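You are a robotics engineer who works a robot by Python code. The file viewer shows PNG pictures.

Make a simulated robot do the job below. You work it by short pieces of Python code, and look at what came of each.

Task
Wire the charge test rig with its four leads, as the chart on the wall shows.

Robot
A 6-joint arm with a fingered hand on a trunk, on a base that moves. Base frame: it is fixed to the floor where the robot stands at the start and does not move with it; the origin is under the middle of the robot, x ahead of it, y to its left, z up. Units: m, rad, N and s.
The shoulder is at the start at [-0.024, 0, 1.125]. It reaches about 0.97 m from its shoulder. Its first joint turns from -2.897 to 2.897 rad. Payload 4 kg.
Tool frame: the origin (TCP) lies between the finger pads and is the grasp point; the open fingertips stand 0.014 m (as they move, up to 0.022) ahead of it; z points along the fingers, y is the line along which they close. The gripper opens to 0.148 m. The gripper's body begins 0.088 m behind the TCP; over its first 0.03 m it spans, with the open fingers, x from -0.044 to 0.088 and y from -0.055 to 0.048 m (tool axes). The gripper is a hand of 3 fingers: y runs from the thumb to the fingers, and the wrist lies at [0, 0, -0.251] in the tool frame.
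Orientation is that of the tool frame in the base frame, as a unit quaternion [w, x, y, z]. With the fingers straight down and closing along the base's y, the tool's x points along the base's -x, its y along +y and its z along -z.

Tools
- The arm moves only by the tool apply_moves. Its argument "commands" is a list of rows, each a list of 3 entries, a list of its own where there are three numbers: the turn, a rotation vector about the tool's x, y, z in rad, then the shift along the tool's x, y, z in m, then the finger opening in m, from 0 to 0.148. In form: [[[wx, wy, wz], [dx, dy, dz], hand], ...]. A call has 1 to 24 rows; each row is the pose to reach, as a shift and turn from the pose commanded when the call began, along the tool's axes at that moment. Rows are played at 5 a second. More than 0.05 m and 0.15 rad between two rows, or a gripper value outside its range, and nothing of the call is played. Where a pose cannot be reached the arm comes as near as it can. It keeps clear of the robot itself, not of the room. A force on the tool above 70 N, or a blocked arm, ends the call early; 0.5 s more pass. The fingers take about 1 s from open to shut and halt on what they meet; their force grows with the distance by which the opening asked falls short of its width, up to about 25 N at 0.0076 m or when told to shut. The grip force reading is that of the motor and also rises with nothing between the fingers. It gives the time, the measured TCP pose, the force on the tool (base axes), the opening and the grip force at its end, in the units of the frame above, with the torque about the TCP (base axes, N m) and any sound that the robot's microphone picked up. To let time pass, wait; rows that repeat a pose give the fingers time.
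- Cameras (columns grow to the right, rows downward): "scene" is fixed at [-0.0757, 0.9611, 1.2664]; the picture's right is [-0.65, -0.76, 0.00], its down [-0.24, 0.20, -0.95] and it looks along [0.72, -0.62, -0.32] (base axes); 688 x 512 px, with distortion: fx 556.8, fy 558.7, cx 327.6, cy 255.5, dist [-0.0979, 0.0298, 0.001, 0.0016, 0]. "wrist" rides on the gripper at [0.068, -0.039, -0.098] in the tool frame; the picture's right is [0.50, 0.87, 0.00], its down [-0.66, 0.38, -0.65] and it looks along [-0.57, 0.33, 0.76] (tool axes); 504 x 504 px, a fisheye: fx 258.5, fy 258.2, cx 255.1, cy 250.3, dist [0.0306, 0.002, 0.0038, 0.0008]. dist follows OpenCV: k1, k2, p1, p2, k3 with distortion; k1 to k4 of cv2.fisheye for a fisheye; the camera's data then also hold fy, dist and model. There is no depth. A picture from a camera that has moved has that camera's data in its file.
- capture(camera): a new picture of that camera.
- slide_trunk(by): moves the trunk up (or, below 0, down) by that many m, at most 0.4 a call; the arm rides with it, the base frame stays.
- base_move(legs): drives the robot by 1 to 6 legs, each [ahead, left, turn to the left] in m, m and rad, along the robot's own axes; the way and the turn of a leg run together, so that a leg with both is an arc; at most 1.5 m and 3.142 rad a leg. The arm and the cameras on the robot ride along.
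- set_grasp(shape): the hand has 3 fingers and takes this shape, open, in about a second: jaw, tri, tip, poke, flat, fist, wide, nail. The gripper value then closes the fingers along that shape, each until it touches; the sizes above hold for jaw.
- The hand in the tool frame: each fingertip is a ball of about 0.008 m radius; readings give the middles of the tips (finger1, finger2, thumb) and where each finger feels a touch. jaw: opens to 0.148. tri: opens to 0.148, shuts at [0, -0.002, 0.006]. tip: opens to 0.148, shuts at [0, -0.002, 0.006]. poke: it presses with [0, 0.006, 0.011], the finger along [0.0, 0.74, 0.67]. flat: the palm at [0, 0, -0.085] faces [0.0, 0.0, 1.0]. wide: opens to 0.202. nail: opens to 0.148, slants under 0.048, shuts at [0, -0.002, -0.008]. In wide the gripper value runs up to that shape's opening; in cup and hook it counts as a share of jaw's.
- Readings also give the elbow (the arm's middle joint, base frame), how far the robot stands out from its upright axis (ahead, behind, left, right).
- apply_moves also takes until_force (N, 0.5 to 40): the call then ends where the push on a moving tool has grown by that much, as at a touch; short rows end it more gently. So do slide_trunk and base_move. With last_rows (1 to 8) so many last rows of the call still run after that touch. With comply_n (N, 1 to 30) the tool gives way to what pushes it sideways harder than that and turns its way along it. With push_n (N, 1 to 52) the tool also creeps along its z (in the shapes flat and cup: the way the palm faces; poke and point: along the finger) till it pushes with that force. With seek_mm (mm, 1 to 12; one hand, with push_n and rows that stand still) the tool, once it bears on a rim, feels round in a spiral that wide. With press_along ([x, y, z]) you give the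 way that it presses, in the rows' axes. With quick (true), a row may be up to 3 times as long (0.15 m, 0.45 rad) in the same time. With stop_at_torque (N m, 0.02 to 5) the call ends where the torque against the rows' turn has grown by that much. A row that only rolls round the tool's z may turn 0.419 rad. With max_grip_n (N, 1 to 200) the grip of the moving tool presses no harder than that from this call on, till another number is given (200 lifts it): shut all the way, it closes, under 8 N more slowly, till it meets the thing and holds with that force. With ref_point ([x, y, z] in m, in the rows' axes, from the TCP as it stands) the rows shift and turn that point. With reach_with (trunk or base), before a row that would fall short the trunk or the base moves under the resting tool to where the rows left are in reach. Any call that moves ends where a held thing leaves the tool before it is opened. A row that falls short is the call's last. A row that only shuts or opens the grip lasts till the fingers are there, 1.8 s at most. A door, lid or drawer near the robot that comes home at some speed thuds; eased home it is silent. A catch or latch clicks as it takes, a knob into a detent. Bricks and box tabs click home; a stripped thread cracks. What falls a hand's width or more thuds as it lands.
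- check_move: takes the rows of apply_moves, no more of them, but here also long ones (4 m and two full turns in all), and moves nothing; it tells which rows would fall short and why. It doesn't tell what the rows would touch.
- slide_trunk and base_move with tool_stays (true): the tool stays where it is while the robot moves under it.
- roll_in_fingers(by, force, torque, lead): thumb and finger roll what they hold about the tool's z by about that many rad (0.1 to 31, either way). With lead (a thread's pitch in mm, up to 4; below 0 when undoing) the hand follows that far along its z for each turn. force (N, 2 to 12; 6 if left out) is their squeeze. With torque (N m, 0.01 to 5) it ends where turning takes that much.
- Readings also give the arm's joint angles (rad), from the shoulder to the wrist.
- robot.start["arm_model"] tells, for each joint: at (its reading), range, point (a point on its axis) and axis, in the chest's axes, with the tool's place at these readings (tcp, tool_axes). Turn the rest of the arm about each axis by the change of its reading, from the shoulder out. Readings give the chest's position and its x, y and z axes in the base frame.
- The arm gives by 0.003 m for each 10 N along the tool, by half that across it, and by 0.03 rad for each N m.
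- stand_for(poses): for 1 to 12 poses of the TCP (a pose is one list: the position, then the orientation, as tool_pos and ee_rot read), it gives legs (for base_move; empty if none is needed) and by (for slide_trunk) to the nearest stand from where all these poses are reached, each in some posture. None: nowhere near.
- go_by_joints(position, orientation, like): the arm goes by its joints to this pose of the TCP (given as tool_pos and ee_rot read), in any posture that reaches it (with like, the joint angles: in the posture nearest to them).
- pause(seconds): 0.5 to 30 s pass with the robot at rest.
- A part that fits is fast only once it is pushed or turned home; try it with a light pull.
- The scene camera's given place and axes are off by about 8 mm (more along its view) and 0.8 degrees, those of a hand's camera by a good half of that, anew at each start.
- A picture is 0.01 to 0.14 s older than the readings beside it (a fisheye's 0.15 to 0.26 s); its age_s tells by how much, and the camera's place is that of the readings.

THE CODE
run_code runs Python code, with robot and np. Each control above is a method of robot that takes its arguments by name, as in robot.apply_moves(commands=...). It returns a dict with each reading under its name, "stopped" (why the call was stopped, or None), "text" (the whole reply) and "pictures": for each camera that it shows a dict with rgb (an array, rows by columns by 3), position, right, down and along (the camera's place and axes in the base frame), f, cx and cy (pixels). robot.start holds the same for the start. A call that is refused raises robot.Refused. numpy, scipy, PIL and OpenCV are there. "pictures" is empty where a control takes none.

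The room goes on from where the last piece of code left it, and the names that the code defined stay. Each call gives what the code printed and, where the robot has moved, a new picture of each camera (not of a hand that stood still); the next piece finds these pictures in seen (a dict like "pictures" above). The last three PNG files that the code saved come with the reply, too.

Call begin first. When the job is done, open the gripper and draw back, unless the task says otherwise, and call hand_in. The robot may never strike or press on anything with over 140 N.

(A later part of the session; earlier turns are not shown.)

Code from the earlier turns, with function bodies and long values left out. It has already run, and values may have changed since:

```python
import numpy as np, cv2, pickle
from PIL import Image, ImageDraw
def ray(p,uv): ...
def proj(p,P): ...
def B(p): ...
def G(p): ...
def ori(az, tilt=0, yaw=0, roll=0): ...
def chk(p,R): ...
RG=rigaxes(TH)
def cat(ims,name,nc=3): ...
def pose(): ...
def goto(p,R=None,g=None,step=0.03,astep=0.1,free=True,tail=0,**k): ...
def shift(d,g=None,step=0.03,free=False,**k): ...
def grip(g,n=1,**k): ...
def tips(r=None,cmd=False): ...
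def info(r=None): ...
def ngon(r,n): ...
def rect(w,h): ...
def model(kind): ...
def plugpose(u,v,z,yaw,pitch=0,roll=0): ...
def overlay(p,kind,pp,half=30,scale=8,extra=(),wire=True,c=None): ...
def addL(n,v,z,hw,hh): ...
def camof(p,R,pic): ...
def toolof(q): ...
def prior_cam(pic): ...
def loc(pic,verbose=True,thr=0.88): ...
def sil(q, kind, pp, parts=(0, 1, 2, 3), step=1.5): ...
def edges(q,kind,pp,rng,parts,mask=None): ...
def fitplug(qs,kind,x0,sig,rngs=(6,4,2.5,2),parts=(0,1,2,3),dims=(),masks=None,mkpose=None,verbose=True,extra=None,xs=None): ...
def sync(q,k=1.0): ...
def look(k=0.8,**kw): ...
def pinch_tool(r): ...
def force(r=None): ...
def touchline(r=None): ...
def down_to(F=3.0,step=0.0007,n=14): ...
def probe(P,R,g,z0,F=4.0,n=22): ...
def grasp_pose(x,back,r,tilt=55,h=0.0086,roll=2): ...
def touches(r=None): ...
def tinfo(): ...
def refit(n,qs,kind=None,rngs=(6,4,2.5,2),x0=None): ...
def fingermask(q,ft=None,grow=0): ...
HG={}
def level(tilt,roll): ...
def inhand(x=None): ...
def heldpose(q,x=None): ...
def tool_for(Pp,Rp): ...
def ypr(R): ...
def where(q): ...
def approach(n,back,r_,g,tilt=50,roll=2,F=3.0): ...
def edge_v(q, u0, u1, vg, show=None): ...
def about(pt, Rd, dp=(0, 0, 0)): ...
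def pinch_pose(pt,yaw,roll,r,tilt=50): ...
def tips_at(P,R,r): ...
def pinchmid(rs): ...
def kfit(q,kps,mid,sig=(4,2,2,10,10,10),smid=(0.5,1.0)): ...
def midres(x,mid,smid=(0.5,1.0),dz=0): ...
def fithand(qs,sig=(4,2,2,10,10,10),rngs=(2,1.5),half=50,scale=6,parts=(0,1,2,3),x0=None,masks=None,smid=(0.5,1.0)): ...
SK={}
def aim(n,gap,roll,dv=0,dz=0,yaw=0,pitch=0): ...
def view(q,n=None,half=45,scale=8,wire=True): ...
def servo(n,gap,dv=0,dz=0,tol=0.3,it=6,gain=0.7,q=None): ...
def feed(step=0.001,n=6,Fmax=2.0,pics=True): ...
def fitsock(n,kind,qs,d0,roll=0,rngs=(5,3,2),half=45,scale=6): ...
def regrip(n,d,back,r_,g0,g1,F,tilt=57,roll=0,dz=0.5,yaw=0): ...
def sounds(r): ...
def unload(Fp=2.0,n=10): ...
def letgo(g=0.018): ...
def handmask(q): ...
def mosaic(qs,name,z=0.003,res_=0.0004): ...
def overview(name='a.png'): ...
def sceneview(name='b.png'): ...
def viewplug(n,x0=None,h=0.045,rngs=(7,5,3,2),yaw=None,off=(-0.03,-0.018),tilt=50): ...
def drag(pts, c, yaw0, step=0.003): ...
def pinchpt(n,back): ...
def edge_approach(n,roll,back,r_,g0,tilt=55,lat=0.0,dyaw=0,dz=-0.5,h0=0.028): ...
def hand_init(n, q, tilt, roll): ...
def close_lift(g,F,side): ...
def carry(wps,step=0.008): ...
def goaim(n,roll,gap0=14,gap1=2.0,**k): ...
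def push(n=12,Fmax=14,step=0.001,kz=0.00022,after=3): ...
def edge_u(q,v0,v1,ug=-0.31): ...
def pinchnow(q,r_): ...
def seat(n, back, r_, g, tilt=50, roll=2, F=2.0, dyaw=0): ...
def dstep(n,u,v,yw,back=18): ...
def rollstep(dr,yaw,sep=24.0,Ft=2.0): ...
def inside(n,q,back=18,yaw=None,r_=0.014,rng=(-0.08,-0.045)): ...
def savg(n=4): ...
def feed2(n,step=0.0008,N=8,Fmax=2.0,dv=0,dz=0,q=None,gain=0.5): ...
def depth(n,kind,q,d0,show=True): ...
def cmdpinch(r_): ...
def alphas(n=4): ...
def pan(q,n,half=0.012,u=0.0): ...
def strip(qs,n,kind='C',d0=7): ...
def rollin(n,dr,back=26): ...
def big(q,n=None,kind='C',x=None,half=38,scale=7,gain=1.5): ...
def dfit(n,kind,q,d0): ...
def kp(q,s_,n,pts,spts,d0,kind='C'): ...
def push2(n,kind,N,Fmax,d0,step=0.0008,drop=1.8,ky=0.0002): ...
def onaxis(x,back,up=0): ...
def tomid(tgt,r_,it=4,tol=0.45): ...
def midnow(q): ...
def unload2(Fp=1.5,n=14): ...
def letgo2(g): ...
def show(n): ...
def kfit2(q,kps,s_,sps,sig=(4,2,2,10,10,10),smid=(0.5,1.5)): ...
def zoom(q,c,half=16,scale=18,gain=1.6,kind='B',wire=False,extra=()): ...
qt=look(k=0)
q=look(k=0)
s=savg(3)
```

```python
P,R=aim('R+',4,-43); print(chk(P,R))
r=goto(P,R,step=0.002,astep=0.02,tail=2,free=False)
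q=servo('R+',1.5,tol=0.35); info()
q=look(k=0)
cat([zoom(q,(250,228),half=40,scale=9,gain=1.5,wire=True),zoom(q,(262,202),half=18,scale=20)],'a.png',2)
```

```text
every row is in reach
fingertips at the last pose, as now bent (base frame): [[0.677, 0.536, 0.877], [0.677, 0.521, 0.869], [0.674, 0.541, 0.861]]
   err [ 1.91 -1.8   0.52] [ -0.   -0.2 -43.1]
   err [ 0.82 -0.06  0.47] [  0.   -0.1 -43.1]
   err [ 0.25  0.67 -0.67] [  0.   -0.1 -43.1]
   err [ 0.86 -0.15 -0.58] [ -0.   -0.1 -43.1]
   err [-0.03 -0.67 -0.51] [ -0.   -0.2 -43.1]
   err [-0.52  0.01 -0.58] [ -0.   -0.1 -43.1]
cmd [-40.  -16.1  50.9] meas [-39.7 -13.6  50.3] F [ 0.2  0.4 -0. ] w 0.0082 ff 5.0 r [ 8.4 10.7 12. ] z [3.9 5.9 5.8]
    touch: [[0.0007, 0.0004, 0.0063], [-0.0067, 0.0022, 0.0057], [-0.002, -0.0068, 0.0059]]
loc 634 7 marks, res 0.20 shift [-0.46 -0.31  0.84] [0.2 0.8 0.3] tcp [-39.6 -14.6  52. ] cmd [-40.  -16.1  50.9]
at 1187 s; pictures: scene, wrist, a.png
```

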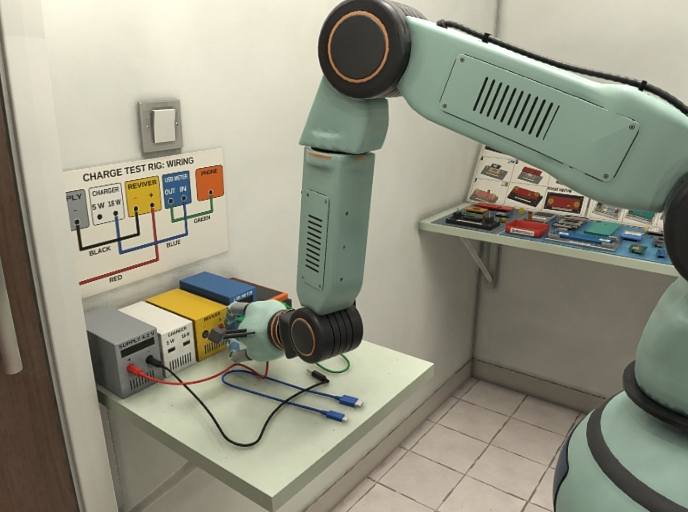

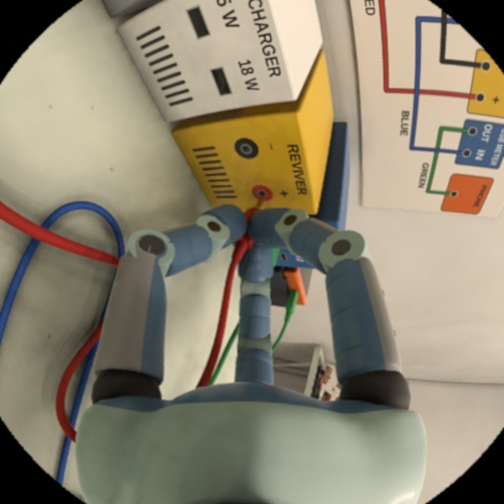

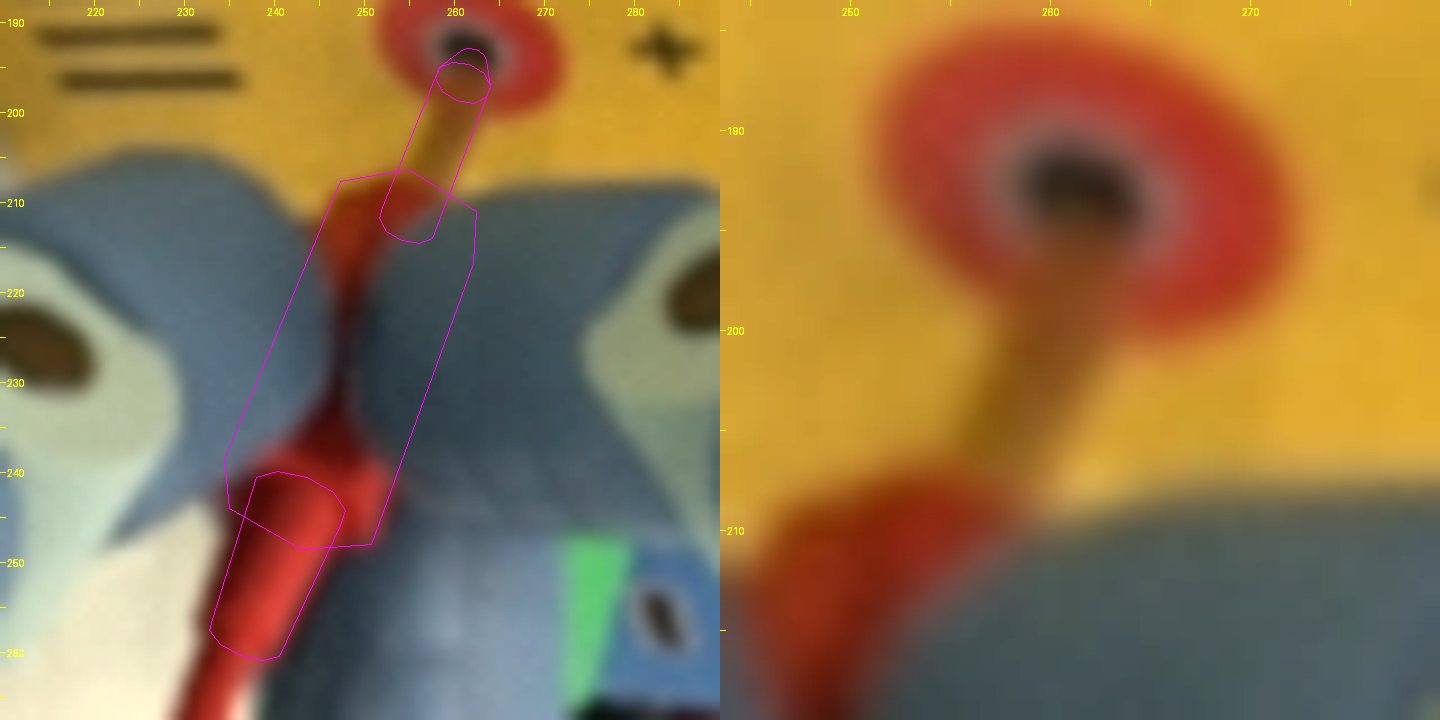

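```python
r=shift((0,0,-0.0005),tail=2)
out=feed(0.001,8,2.0)
q=look(k=0)
cat([zoom(q,(250,228),half=40,scale=9,gain=1.5,wire=True),zoom(q,(262,202),half=18,scale=20)],'a.png',2)
```

```text
nose [ -1.  -17.2  44.5] F [-0.1 -0.2  0. ] ff 4.7 r [ 8.4 10.6 12. ] [1, 1, 1] []
nose [ -0.3 -16.6  44.4] F [0.3 0.1 0. ] ff 5.3 r [ 8.4 10.6 12. ] [1, 1, 1] []
nose [  2.1 -16.7  44.6] F [-0.2  0.2  0.1] ff 4.6 r [ 8.4 10.6 12. ] [1, 1, 1] []
nose [  2.4 -17.2  44.6] F [-0.7  0.6 -0.1] ff 5.4 r [ 7.9 11.5 12. ] [1, 1, 1] []
nose [  3.3 -17.3  43.9] F [-1.4  0.4  0.2] ff 4.7 r [ 7.9 11.9 12. ] [1, 1, 1] []
nose [  4.1 -17.2  44.1] F [-1.5  0.5 -0. ] ff 4.9 r [ 6.5 12.3 12. ] [1, 1, 1] []
nose [  4.5 -17.2  44.2] F [-2.4  0.6 -0.1] ff 7.2 r [ 6.8 12.3 12. ] [1, 1, 1] []
loc 642 6 marks, res 0.21 shift [-0.27 -0.11  0.11] [ 1.6  0.3 -0. ] tcp [-34.1 -14.6  50.8] cmd [-33.  -16.1  50.4]
at 1195 s; pictures: scene, wrist, a.png
```

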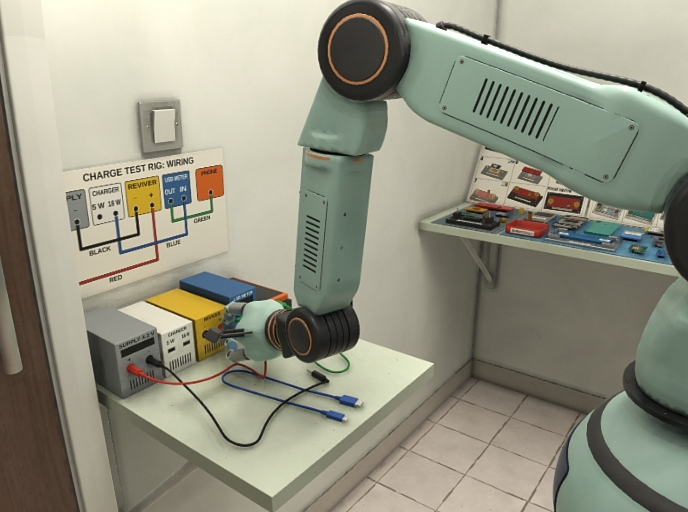

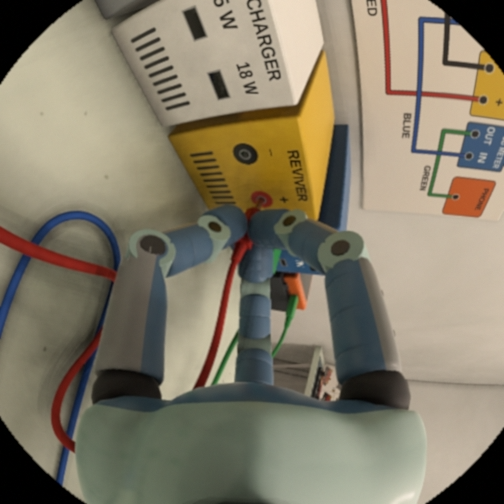

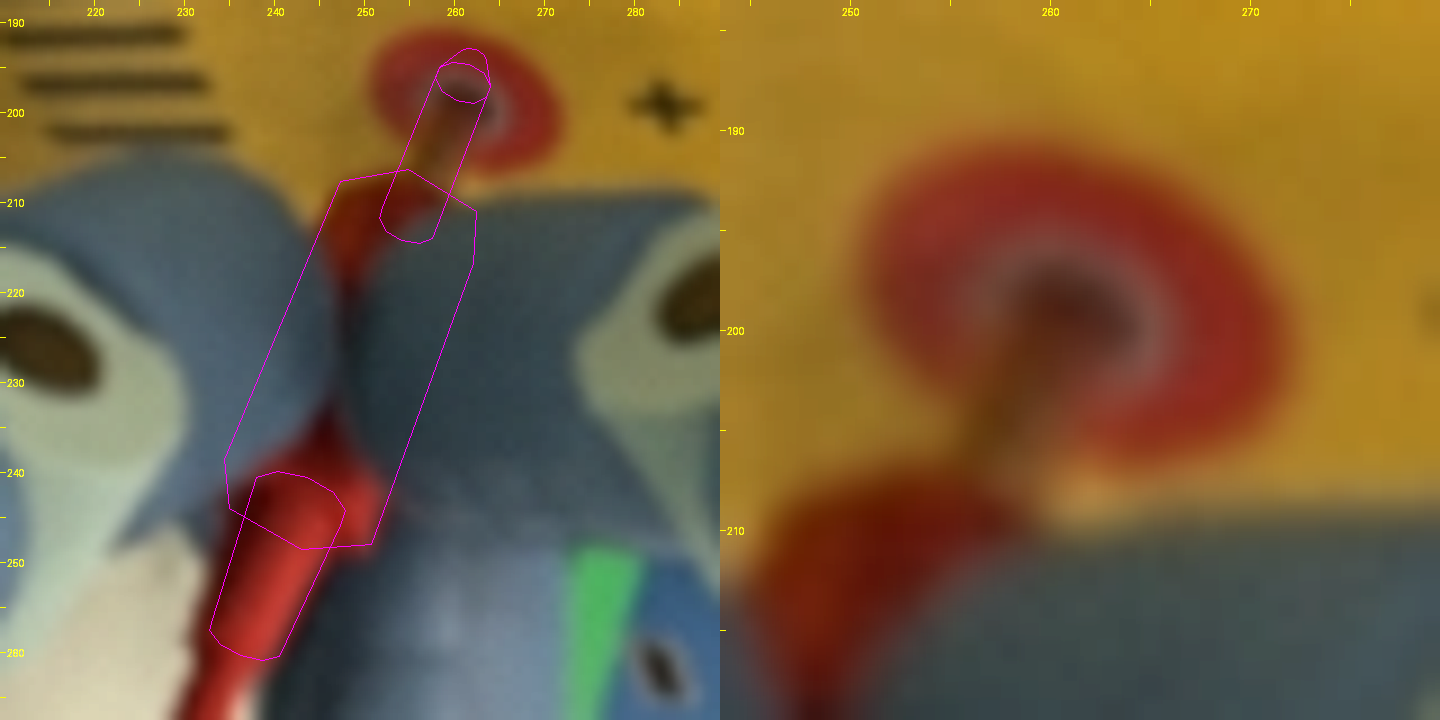

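```python
r=grip(0.003,3,max_grip_n=10); info()
out=push(9,10)
q=look(k=0); tinfo()
cat([zoom(q,(250,228),half=40,scale=9,gain=1.5,wire=True),zoom(q,(262,202),half=18,scale=20)],'a.png',2)
```

```text
cmd [-33.  -16.1  50.4] meas [-32.6 -13.3  50. ] F [-1.9  0.6  0.1] w 0.0084 ff 7.0 r [ 6.7 11.7 12. ] z [2.8 5.  5.8]
    touch: [[0.0016, 0.0002, 0.0049], [-0.0068, 0.0016, 0.0046], [-0.0017, -0.0066, 0.0058]]
tcp [-33.  -15.1  51.3] F [-3.1  0.3  0.2] ff 10.4 r [ 5.8 11.7 12. ] [1, 1, 1] []
tcp [-33.  -15.1  51.3] F [-3.2  0.8  0.5] ff 10.1 r [ 5.8 11.7 12. ] [1, 1, 1] []
tcp [-32.3 -14.4  51.3] F [-4.4  0.2  0.2] ff 10.1 r [ 5.8 11.7 12. ] [1, 1, 1] []
tcp [-30.7 -14.5  50.6] F [-3.   0.4  1. ] ff 10.3 r [ 5.8 11.7 12. ] [1, 1, 1] []
tcp [-30.  -14.3  50.8] F [-3.5  0.6  0.6] ff 10.0 r [ 5.8 11.7 12. ] [1, 1, 1] []
tcp [-28.9 -14.5  51.1] F [-3.9  0.3  1.2] ff 10.1 r [ 5.8 11.3 12. ] [1, 1, 1] []
tcp [-28.  -14.5  51.5] F [-4.5  0.2  0.8] ff 9.5 r [ 5.8 11.3 12. ] [1, 1, 1] []
tcp [-27.2 -14.3  51.9] F [-6.6  0.   0.1] ff 10.2 r [ 5.8 11.3 12. ] [1, 1, 1] []
tcp [-26.5 -14.2  52.1] F [-7.   0.4  0.9] ff 9.7 r [ 5.8 10.7 12. ] [1, 1, 1] []
loc 652 6 marks, res 0.24 shift [-1.06 -0.08  0.37] [-0.3  2.2 -0.5] tcp [-26.5 -14.1  52.1] cmd [-24.  -15.9  51. ]
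   tips [[-20.6, -11.7, 55.0], [-23.1, -24.6, 48.5], [-21.8, -6.0, 40.3]] contacts (rig axes, from tip) [[1.3, -2.0, -6.3], [-0.1, 4.0, -2.5], [0.5, -4.2, 3.0]]
at 1204 s; pictures: scene, wrist, a.png
```

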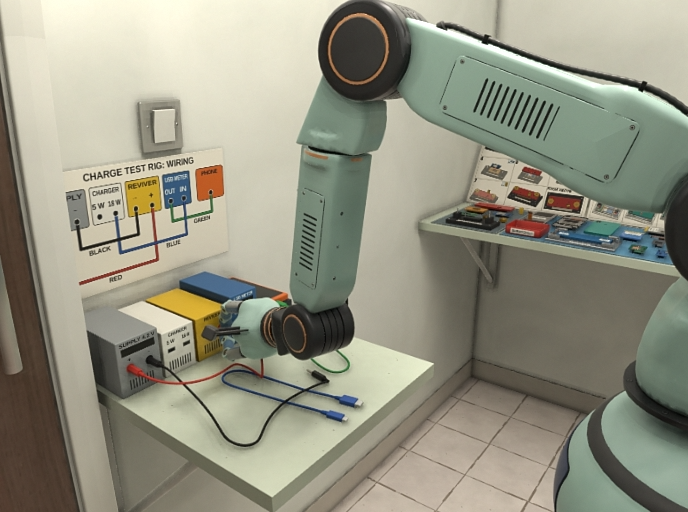

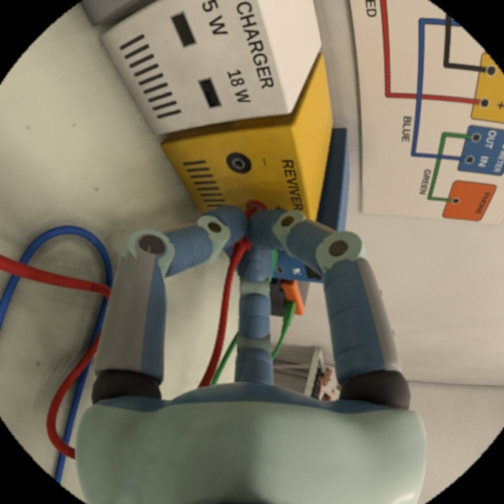

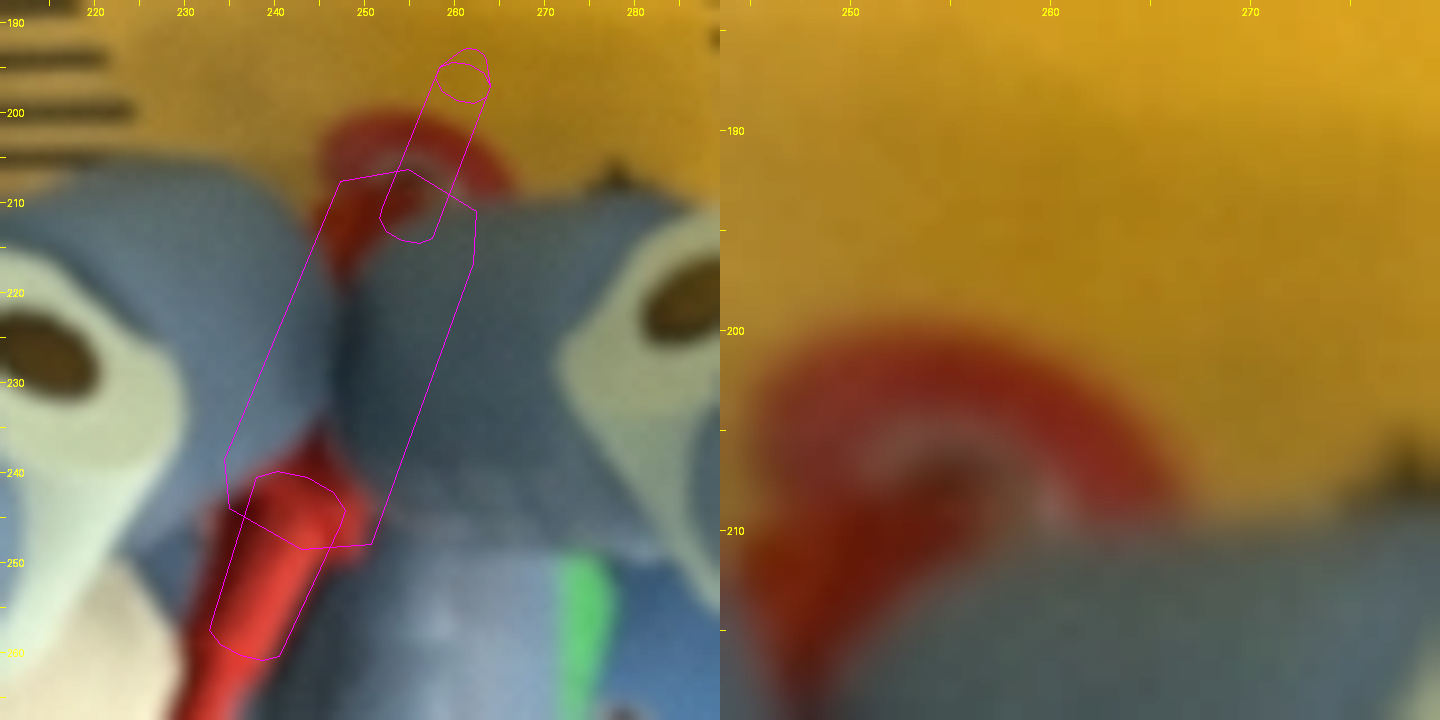

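```python
r=grip(0.003,2,max_grip_n=12)
out=push(14,14)
q=look(k=0); tinfo()
cat([zoom(q,(250,228),half=40,scale=9,gain=1.5,wire=True)],'a.png',1)
```

```text
tcp [-25.9 -14.4  52.5] F [-8.4  0.9  0.4] ff 11.9 r [ 5.1 10.7 12. ] [1, 1, 1] []
tcp [-25.2 -14.2  52. ] F [-9.7  0.2  1.1] ff 12.4 r [ 5.2 10.7 12. ] [1, 1, 1] []
tcp [-24.8 -14.1  52.3] F [-10.4   0.4   1.1] ff 12.3 r [ 5.2 10.7 12. ] [1, 1, 1] []
tcp [-24.8 -14.1  52.3] F [-10.7   0.6   0.9] ff 12.0 r [ 5.2 10.7 12. ] [1, 1, 1] []
tcp [-22.4 -13.9  52.1] F [-8.4 -0.1  0.8] ff 11.9 r [ 5.2 10.7 11. ] [1, 1, 1] ['heard: snap']
tcp [-21.1 -14.   52.2] F [-8.2 -0.3  0.5] ff 12.0 r [ 5.2 10.7 11. ] [1, 1, 1] []
tcp [-21.  -14.1  52.2] F [-10.3   0.3   0.6] ff 11.9 r [ 5.2 10.7 11. ] [1, 1, 1] []
tcp [-21.  -14.1  52.3] F [-10.1   0.1   0.8] ff 12.5 r [ 5.2 10.7 11. ] [1, 1, 1] []
loc 661 6 marks, res 0.20 shift [-0.08 -0.25  0.13] [ 0.2  1.2 -3. ] tcp [-20.9 -14.   52.2] cmd [-16.  -15.7  52.1]
   tips [[-16.8, -12.0, 55.0], [-19.0, -24.2, 48.8], [-17.6, -6.5, 41.1]] contacts (rig axes, from tip) [[0.7, -1.1, -5.4], [0.1, 5.1, -2.5], [-0.2, -3.7, 2.2]]
at 1215 s; pictures: scene, wrist, a.png
```

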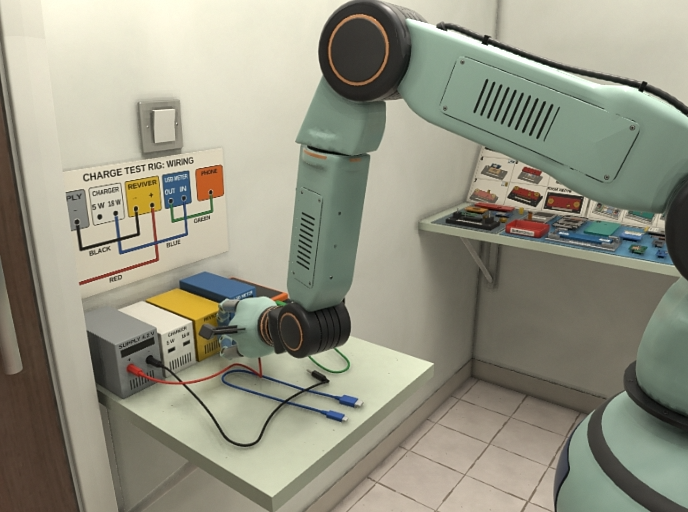

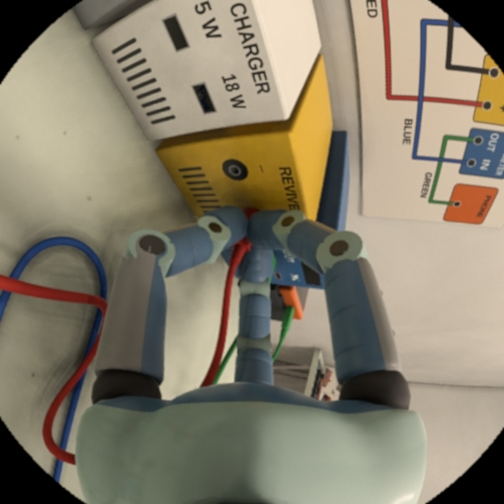

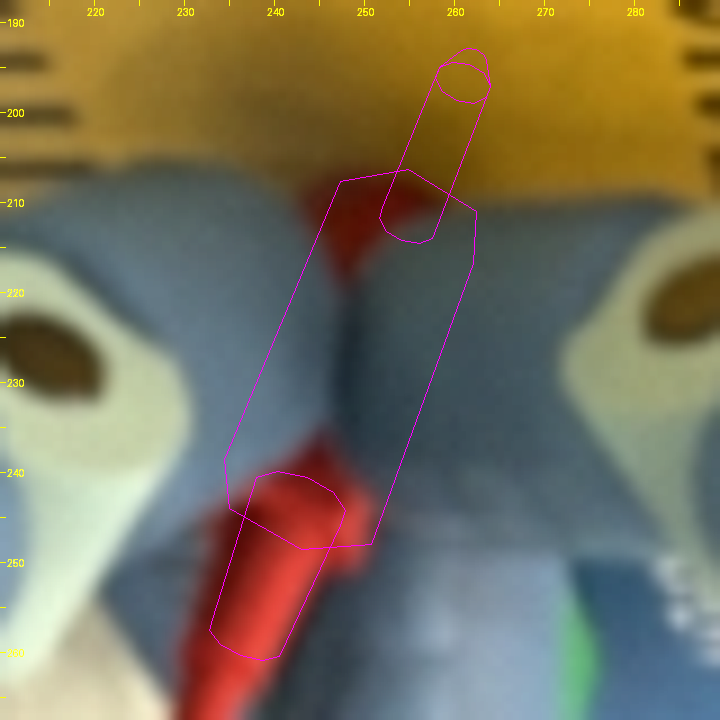

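```python
out=push(2,13)
unload2()
q=look(k=0); info()
q=letgo2(0.02); q=q if isinstance(q,dict) else look()
info()
s=savg(2)
ims=fitsock('R+','B',[q],0.5)
ims=ims[1] if isinstance(ims,tuple) else ims
cat(ims,'a.png',1)
```

```text
tcp [-20.7 -13.9  52.3] F [-11.8  -0.9   0.8] ff 11.7 r [ 5.2 10.7 11. ] [1, 1, 1] []
tcp [-20.4 -14.1  52.3] F [-13.9   0.2   1. ] ff 12.0 r [ 5.2 10.7 11. ] [1, 1, 1] []
  back [-11.4   0.2   1. ] [];  back [-8.3 -0.5  0.5] [];  back [-4.9  1.4  0.6] [];  back [-3.2  1.2 -0.2] [];  back [-1.   0.3  0.1] [];  back [1.5 1.3 0.1] [];
loc 664 6 marks, res 0.20 shift [-1.15 -0.1   0.39] [-0.5  0.9 -2.4] tcp [-22.3 -14.9  52.4] cmd [-23.  -15.9  52.4]
cmd [-23.  -15.9  52.4] meas [-20.9 -14.5  51.9] F [1.5 1.3 0.1] w 0.0088 ff 11.1 r [ 7.  10.8 11.7] z [3.5 5.1 5. ]
    touch: [[0.0013, 0.0002, 0.0059], [-0.0074, 0.0029, 0.0048], [-0.0024, -0.0074, 0.0066]]
cmd [-23.  -15.9  52.4] meas [-23.3 -14.4  51.6] F [0.9 0.7 0.3] w 0.014 ff 0.1 r [10.6 13.4 14.6] z [4.4 5.3 5.2]
cmd [-29.8 -15.2  55.1] meas [-29.7 -12.7  56.8] F [-0.4  0.2 -0.2] w 0.0198 ff 0.0 r [17.6 17.6 17.1] z [6.3 4.3 5.4]
loc 665 8 marks, res 0.14 shift [-0.7   0.15  0.08] [ 0.3  0.8 -1.9] tcp [-41.7 -13.5  70.7] cmd [-41.8 -15.2  71.1]
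cmd [-41.7 -13.9  70.8] meas [-41.  -12.3  70.2] F [-0.2 -0.3 -0.1] w 0.02 ff 0.2 r [17.6 17.6 17.1] z [6.3 4.3 5.4]
fit [  2.54 -17.18  44.96   0.15  -0.13   2.01] n [32] med res px 0.31
at 1230 s; pictures: scene, wrist, a.png
```

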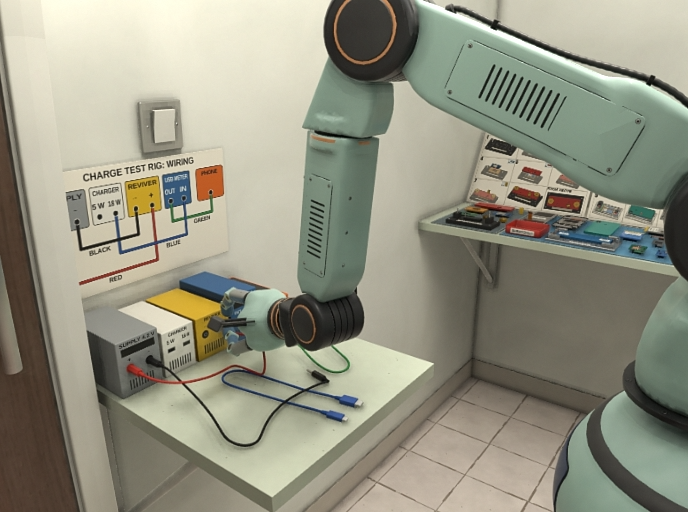

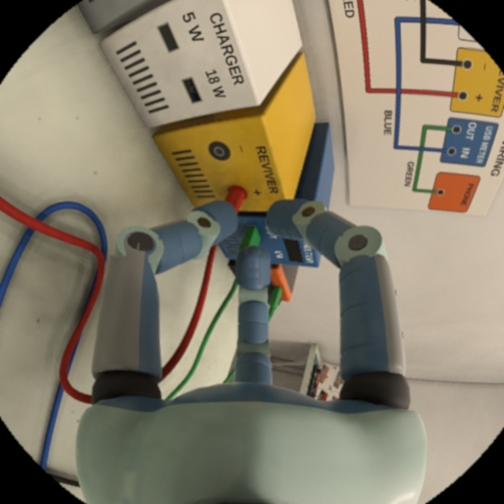

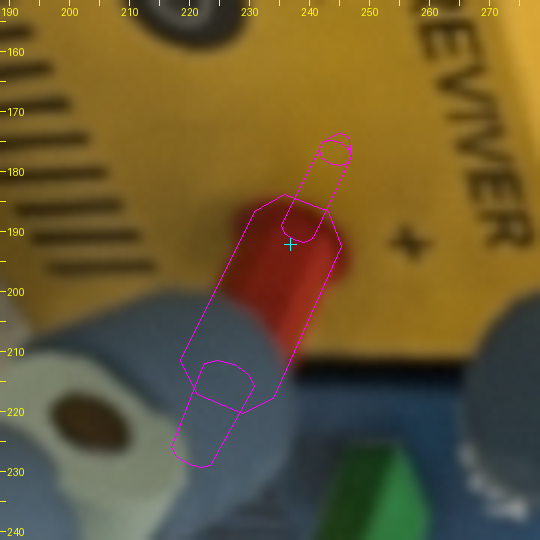

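```python
r=goto(B((-0.09,-0.02,0.10)),ori(30,55,0,0),g=0.02,step=0.015,astep=0.08,tail=2)
q=look()
ims=fitsock('R+','B',[q],0.5)
ims=ims[1] if isinstance(ims,tuple) else ims
a,im2=viewplug('kR')
s=savg(2)
Image.fromarray(s['rgb'][260:500,70:450]).resize((1140,720),Image.BICUBIC).save('b.png')
cat(im2,'a.png',1)
```

```text
loc 668 10 marks, res 0.11 shift [-1.65 -1.09  0.42] [ 0.  -0.1 -2.3] tcp [-91.4 -21.3 100.4] cmd [-89.9 -19.6 100.1]
fit [ -0.33 -17.27  44.99   1.22   1.19  -6.8 ] n [48] med res px 0.52
loc 669 6 marks, res 0.07 shift [-0.14 -0.4  -0.01] [-0.   0.  -0.7] tcp [-226.5  -58.7   43.5] cmd [-224.9  -58.3   44.4]
fit [-179.66  -47.93    4.89   -8.95    0.02    0.02] n [88] med res px 0.15
at 1233 s; pictures: scene, wrist, b.png, a.png
```

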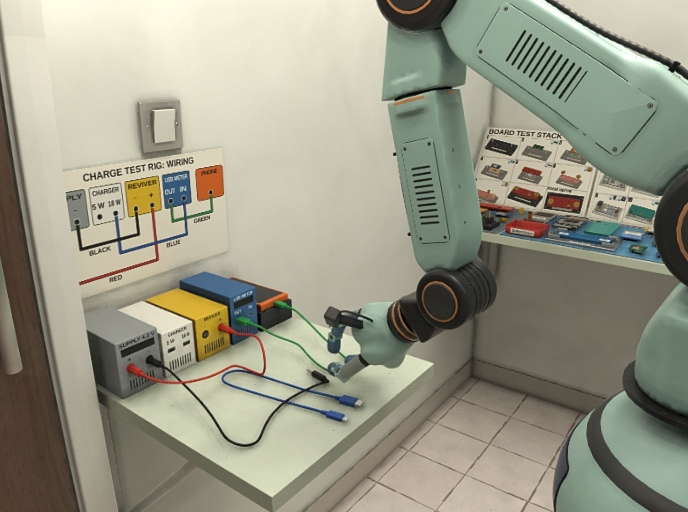

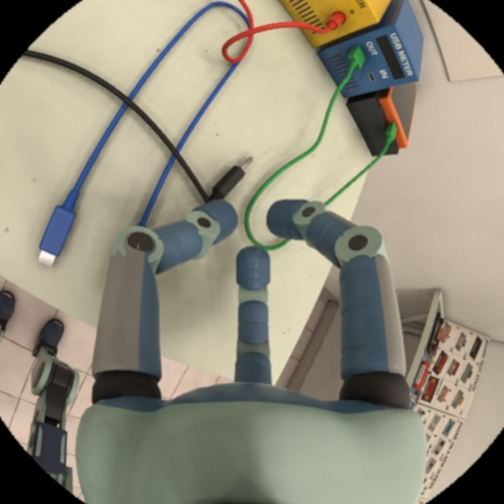

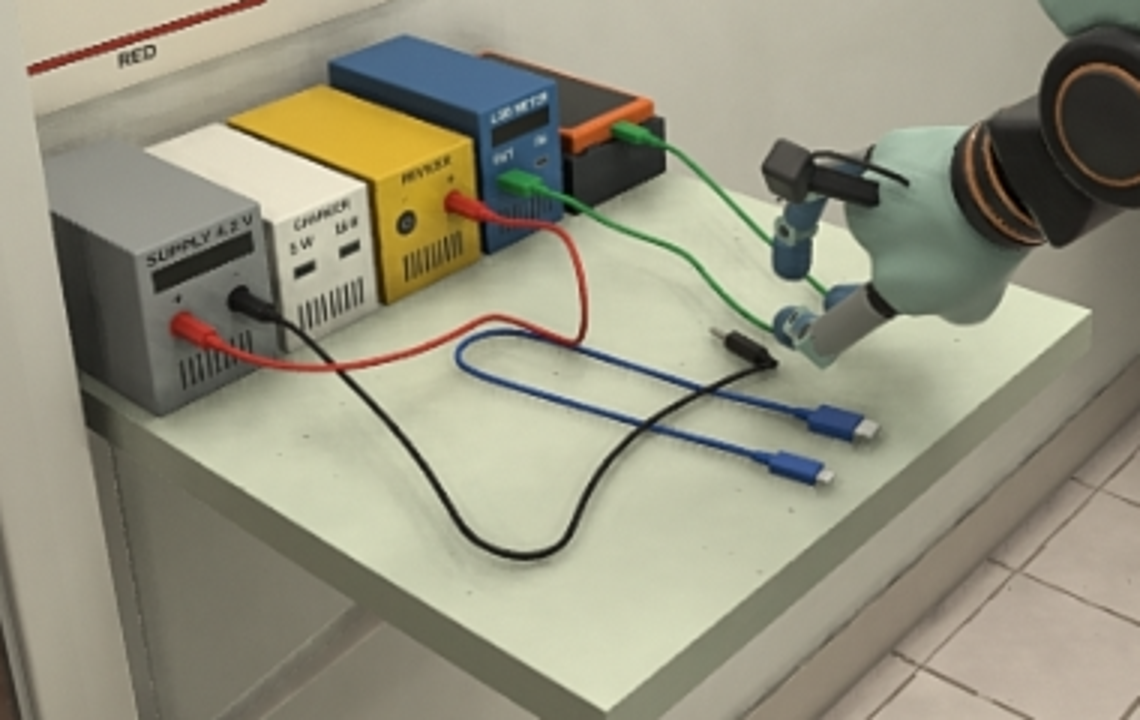

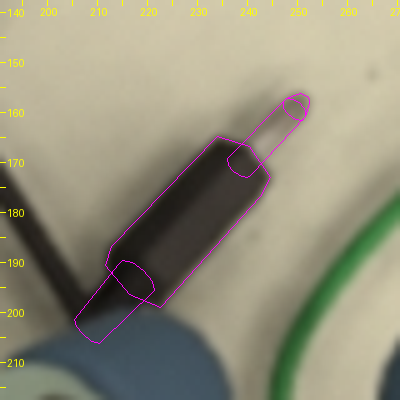

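```python
for pt,yw in [((-191,-46,8.6),-9),((-250,-85,8.6),-40),((-307,-85,8.6),-90)]:
    P,R=pinch_pose(pt,yw,2,0.013,tilt=38); print(chk(P,R).split('\n')[0] if isinstance(chk(P,R),str) else '')
q,ims=seat('kR',12,0.013,0.017,tilt=38)
cat(ims,'a.png',1)
```

```text
every row is in reach
every row is in reach
every row is in reach
fit [-179.6   -48.84    4.9   -11.09   -0.      0.01] n [78] med res px 0.21
fit [-179.27  -49.63    4.9   -11.47    0.01    0.01] n [69] med res px 0.18
   err [-2.6 -0.4]
cmd [-190.6  -47.6   18. ] meas [-190.5  -46.3   18.3] F [0.8 0.  2.7] w 0.0174 ff 0.1 r [16.5 16.3 16.5] z [5.8 5.9 5.9]
    touch: [-, [-0.0142, 0.0029, 0.0154], [-0.0047, -0.0171, 0.0141]]
   tips [[-174.3, -49.8, 23.8], [-195.9, -59.2, 8.1], [-190.2, -31.2, 9.4]] contacts (rig axes, from tip) [None, [4.6, 4.0, -9.0], [0.9, -1.9, -9.5]]
fit [-179.38  -49.13    4.88  -10.79    0.01   -0.02] n [78] med res px 0.38
   err [0.5 0.1]
at 1241 s; pictures: scene, wrist, a.png
```

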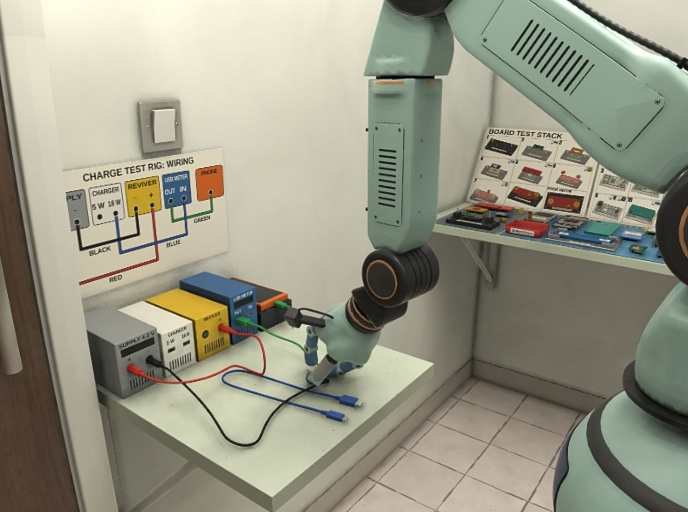

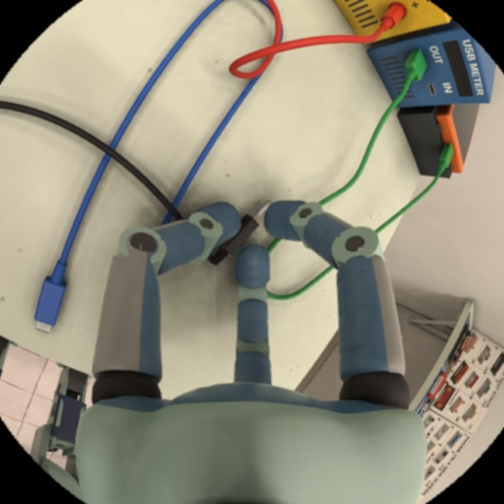

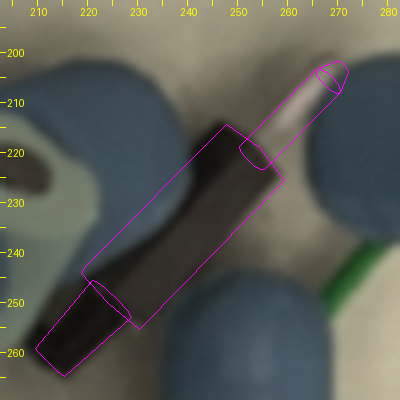

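```python
r=grip(0.006,6,max_grip_n=2.5); info(); tinfo()
DR={'c':cmdpinch(0.013)[:2],'y':ypr(pose()[1]@ori(30,38,0,2).T@RG)[0]}; print(DR)
q,im=dstep('kR',-207,-55,-18,back=12)
q,im2=dstep('kR',-228,-70,-30,back=12)
cat(im+im2,'a.png',2)
```

```text
cmd [-190.6  -47.6   18. ] meas [-190.5  -46.3   17.9] F [-0.1  0.   0.6] w 0.0086 ff 2.0 r [10.1  9.9 11.7] z [4.9 5.  4.7]
    touch: [-, [-0.0069, 0.0002, 0.0069], [-0.0038, -0.0058, 0.008]]
   tips [[-179.7, -48.5, 20.2], [-192.7, -54.6, 10.8], [-190.1, -35.7, 11.0]] contacts (rig axes, from tip) [None, [1.2, 5.1, -2.1], [0.3, -7.1, -3.1]]
{'c': array([-191.9791,  -47.0074]), 'y': np.float64(-11.032583106036883)}
drag (-207, -55, -18) F [ 0.9 -1.1  3. ] ff 2.2 [ 9.6  9.9 10.3] [0, 1, 1]
fit [-198.84  -55.69    4.9   -19.29    0.     -0.  ] n [46] med res px 0.54
   tips [[-196.4, -58.7, 21.0], [-208.7, -62.3, 11.2], [-203.2, -45.3, 11.5]] contacts (rig axes, from tip) [None, [2.1, 5.0, -2.2], [-2.6, -4.2, -3.3]]
   shoulder from pinch [7.7 0.7] lag -1.3
drag (-228, -70, -30) F [1.3 1.2 3.1] ff 2.3 [ 9.6 10.  10.8] [0, 1, 1]
fit [-217.39  -75.3     4.89  -33.56   -0.     -0.  ] n [37] med res px 0.49
   tips [[-219.1, -75.1, 22.0], [-232.0, -76.0, 12.2], [-223.4, -60.2, 12.0]] contacts (rig axes, from tip) [None, [2.6, 4.2, -2.3], [-2.5, -4.2, -3.0]]
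   shoulder from pinch [12.5  1. ] lag -3.6
at 1246 s; pictures: scene, wrist, a.png
```

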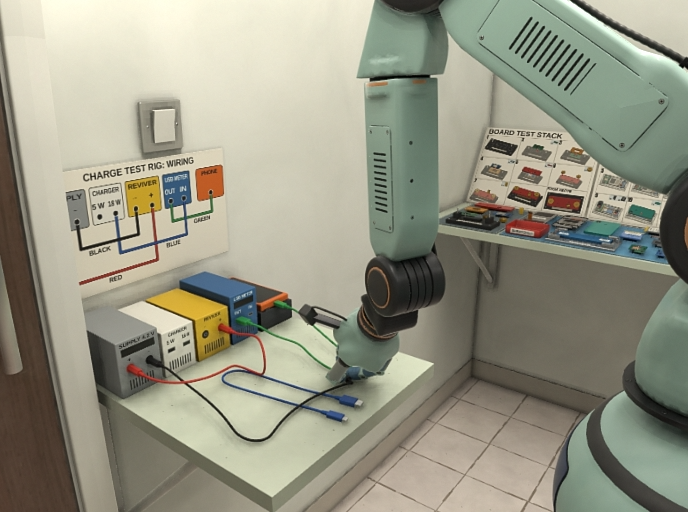

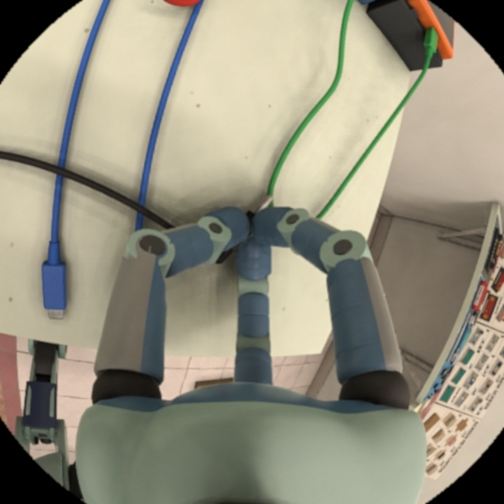

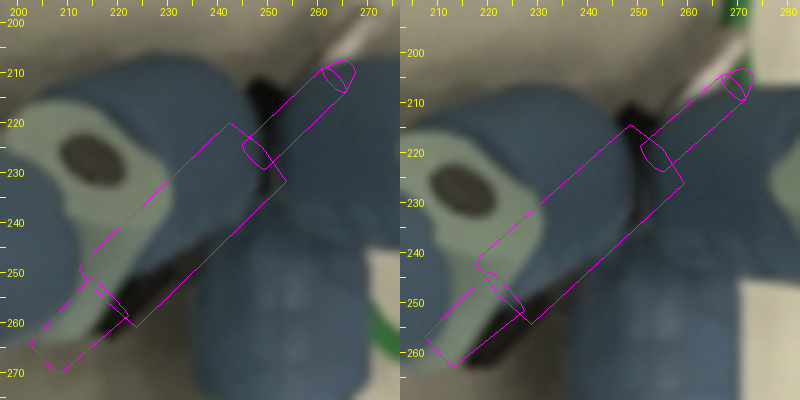

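```python
ims=[]
for u,v,y in [(-250,-85,-45),(-272,-92,-65),(-292,-92,-88)]:
    q,im=dstep('kR',u,v,y,back=14); ims.append(zoom(q,(246,228),half=40,scale=5,gain=1.5))
print(edge_u(q,-0.18,-0.14), pinchnow(q,0.011))
cat(ims,'a.png',3)
```

```text
drag (-250, -85, -45) F [0.7 0.4 2.9] ff 2.5 [ 9.6 10.  10.8] [0, 1, 1]
fit [-239.27  -95.36    4.89  -50.39    0.01   -0.  ] n [32] med res px 0.55
   tips [[-242.1, -91.9, 22.2], [-255.0, -89.5, 12.9], [-242.4, -76.4, 12.2]] contacts (rig axes, from tip) [None, [4.5, 4.1, -4.6], [-3.4, -3.8, -2.0]]
   shoulder from pinch [15.5  1.4] lag -5.4
drag (-272, -92, -65) F [ 0.6 -0.5  1.1] ff 2.4 [ 9.6 10.  10.8] [0, 1, 1]
fit [-266.92 -102.4     4.9   -71.93   -0.     -0.  ] n [30] med res px 0.49
   tips [[-267.8, -101.7, 21.5], [-279.1, -94.9, 12.1], [-262.8, -87.0, 11.5]] contacts (rig axes, from tip) [None, [6.0, 2.5, -4.0], [-4.5, -2.9, -3.3]]
   shoulder from pinch [12.5  0.7] lag -6.9
drag (-292, -92, -88) F [0.4 1.1 2.5] ff 2.6 [ 9.6  9.6 10.8] [0, 1, 1]
fit [-291.73 -104.73    4.89  -97.07   -0.01    0.  ] n [33] med res px 0.99
   tips [[-291.7, -102.6, 22.0], [-299.0, -93.5, 10.9], [-281.4, -91.0, 12.0]] contacts (rig axes, from tip) [None, [6.0, 1.0, -2.9], [-3.7, -0.4, -3.2]]
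   shoulder from pinch [13.3  1.2] lag -9.1
[-311.  -310.8 -310.9 -311. ] [-291.2535  -92.3974   11.4552]
at 1253 s; pictures: scene, wrist, a.png
```

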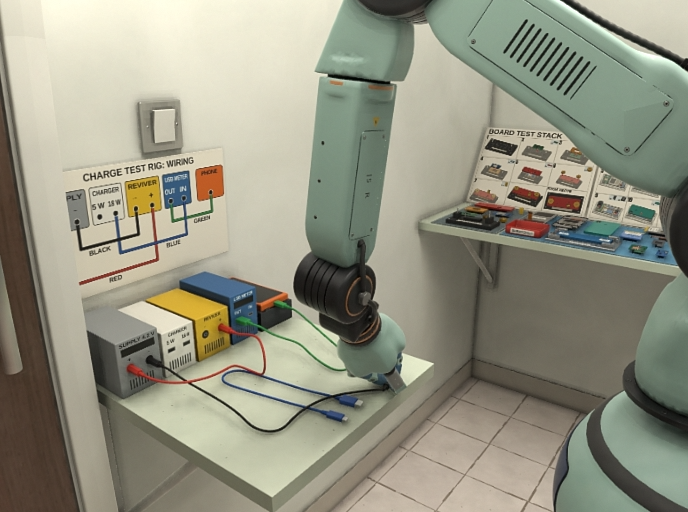

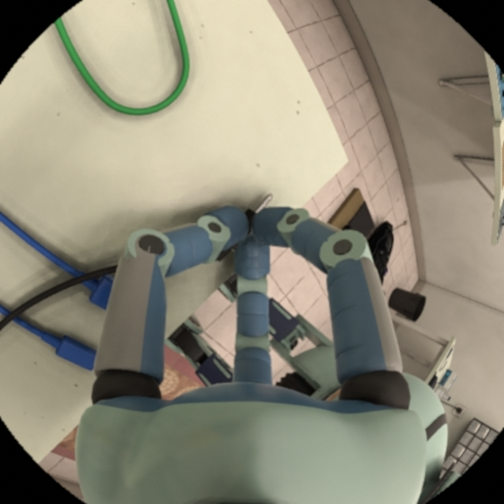

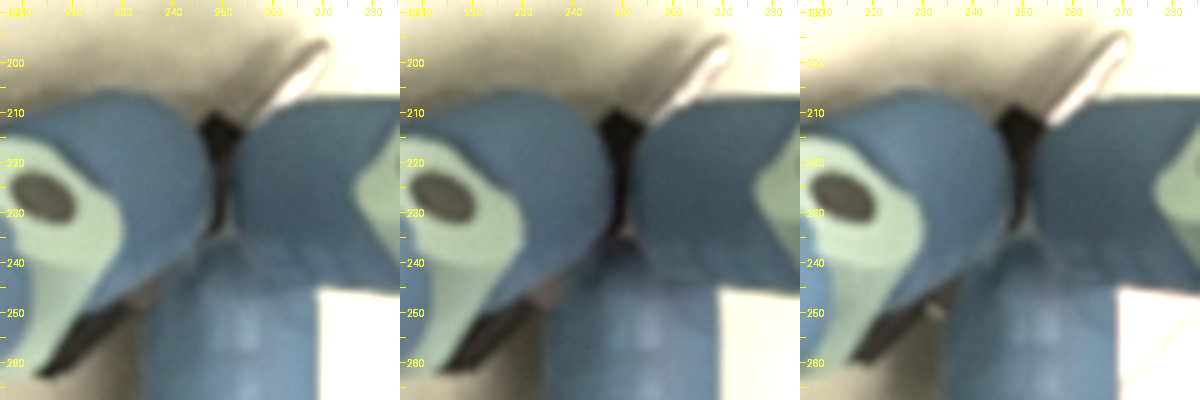

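```python
def onz(q,uv,z):
    o,d=ray(q,np.array(uv,float)) if isinstance(ray(q,np.array(uv,float)),tuple) else (None,None)
    o=G(o); d=RG.T@d
    return (o+d*(z/1000-o[2])/d[2])*1000
try:
    a=onz(q,(269.3,195.2),4.9); b=onz(q,(256,210.0),4.9); print(a,b)
except Exception as e: print(e); show('ray'); show('onplane')
print(G(B((0.1,0.2,0.3))))
```

```text
matmul: Input operand 1 does not have enough dimensions (has 0, gufunc core with signature (n?,k),(k,m?)->(n?,m?) requires 1)
ray (p, uv) camray + NULL p, uv call2 Rc + NULL p call1 .T @ =>d; np .ndim uv call1 1 compare_op:bool(==) pop_jump_if_false:to L1 d 0 [] return_value d return_value 

onplane (p, uv, axis, val) ray + NULL p, uv call2 =>d, val; p 'position' [] axis [] - d Ellipsis axis tuple2 [] / =>t; p 'position' [] d np .array t call1 (Ellipsis, None) [] * + return_value 

[0.1 0.2 0.3]
at 1253 s; pictures: none, as the robot has not moved
```

```python
def onz(q,uv,z):
    d=RG.T@ray(q,np.array(uv,float)); o=G(np.array(q['position']))
    return (o+d*(z/1000-o[2])/d[2])*1000
a=onz(q,(269.3,195.2),4.9); b=onz(q,(256,210.0),4.9); print(a,b,pinchnow(q,0.011))
r=drag([(-300,-92,-89),(-306.5,-92,-89)],DR['c'],DR['y']); DR.update(c=np.array([-306.5,-92]),y=-89)
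q=look(k=0,verbose=False); tinfo()
print(edge_u(q,-0.18,-0.14), pinchnow(q,0.011), onz(q,(269.3,195.2),4.9))
cat([zoom(q,(246,228),half=45,scale=7,gain=1.2)],'a.png',1)
```

```text
[-285.7661 -122.161     4.9   ] [-287.0819 -109.8094    4.9   ] [-291.2535  -92.3974   11.4552]
drag (-300, -92, -89) F [ 0.8 -0.5  4.7] ff 2.2 [ 9.6  9.6 10.8] [0, 1, 1]
drag (-306.5, -92, -89) F [ 1.4 -0.4  3.8] ff 2.6 [ 9.6  9.6 10.8] [0, 1, 1]
   tips [[-305.8, -102.4, 22.0], [-312.8, -93.2, 10.9], [-295.1, -91.0, 12.0]] contacts (rig axes, from tip) [None, [5.7, 0.8, -2.1], [-4.4, 0.3, -3.4]]
[-312.6 -312.8 -312.7 -312.7] [-305.1596  -92.7095   11.4083] [-300.2606 -122.584     4.9   ]
at 1254 s; pictures: scene, wrist, a.png
```

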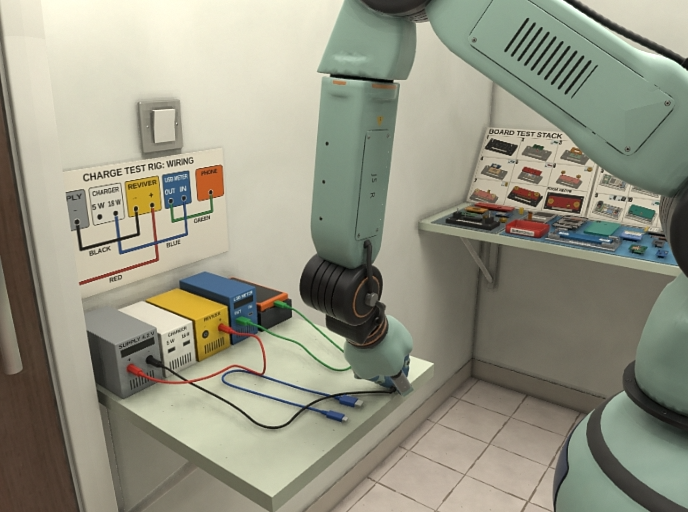

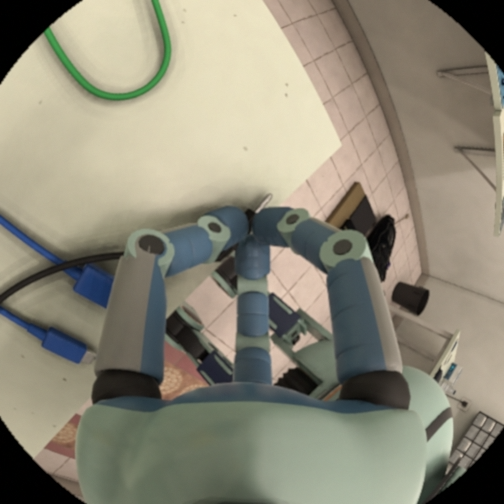

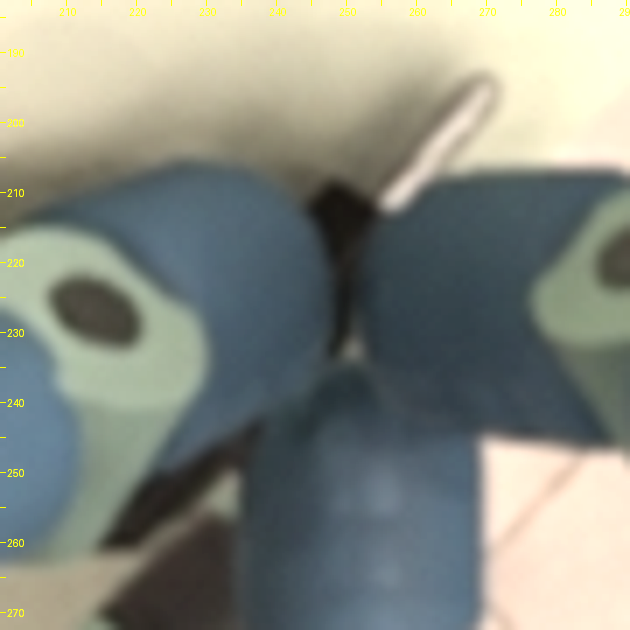

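```python
r=drag([(-311.3,-92,-94)],DR['c'],DR['y']); DR.update(c=np.array([-311.3,-92]),y=-94)
q=look(k=0,verbose=False); tinfo()
print(edge_u(q,-0.18,-0.14), pinchnow(q,0.011), onz(q,(269.3,195.2),4.9))
r=shift((0,0,0.001),tail=1)
r=grip(0.02,5); info()
r=shift((0,0,0.012),step=0.004,tail=2); q=look(k=0)
ims=refit('kR',[q],x0=[-307,-106.5,5,-90,0,0],rngs=(6,4,3,2))
print(edge_u(q,-0.18,-0.14))
cat(ims,'a.png',1)
```

```text
drag (-311.3, -92, -94) F [ 2.1 -0.8  4.4] ff 2.0 [ 9.6  9.6 10.8] [0, 1, 1]
   tips [[-311.4, -101.6, 23.0], [-317.7, -91.9, 11.9], [-299.8, -91.3, 13.0]] contacts (rig axes, from tip) [None, [6.1, 0.7, -1.8], [-4.4, -0.5, -3.9]]
[-311.2 -311.3 -311.2 -311.6] [-309.7838  -91.6454   11.9195] [-307.8102 -122.1134    4.9   ]
cmd [-311.7  -93.4   19. ] meas [-311.7  -93.3   18.9] F [0.3 0.3 2. ] w 0.0202 ff 0.1 r [17.6 18.5 18. ] z [6.6 5.9 5.8]
    touch: [-, -, [-0.0051, -0.0185, 0.015]]
loc 682 0 marks, res 0.00 shift [0. 0. 0.] [0. 0. 0.] tcp [-311.7  -93.7   30.6] cmd [-311.7  -93.4   31. ]
fit [-306.59 -107.78    4.9   -97.06   -0.     -0.  ] n [36] med res px 0.44
[-316.6 -315.3 -316.9 -316.9]
at 1259 s; pictures: scene, wrist, a.png
```

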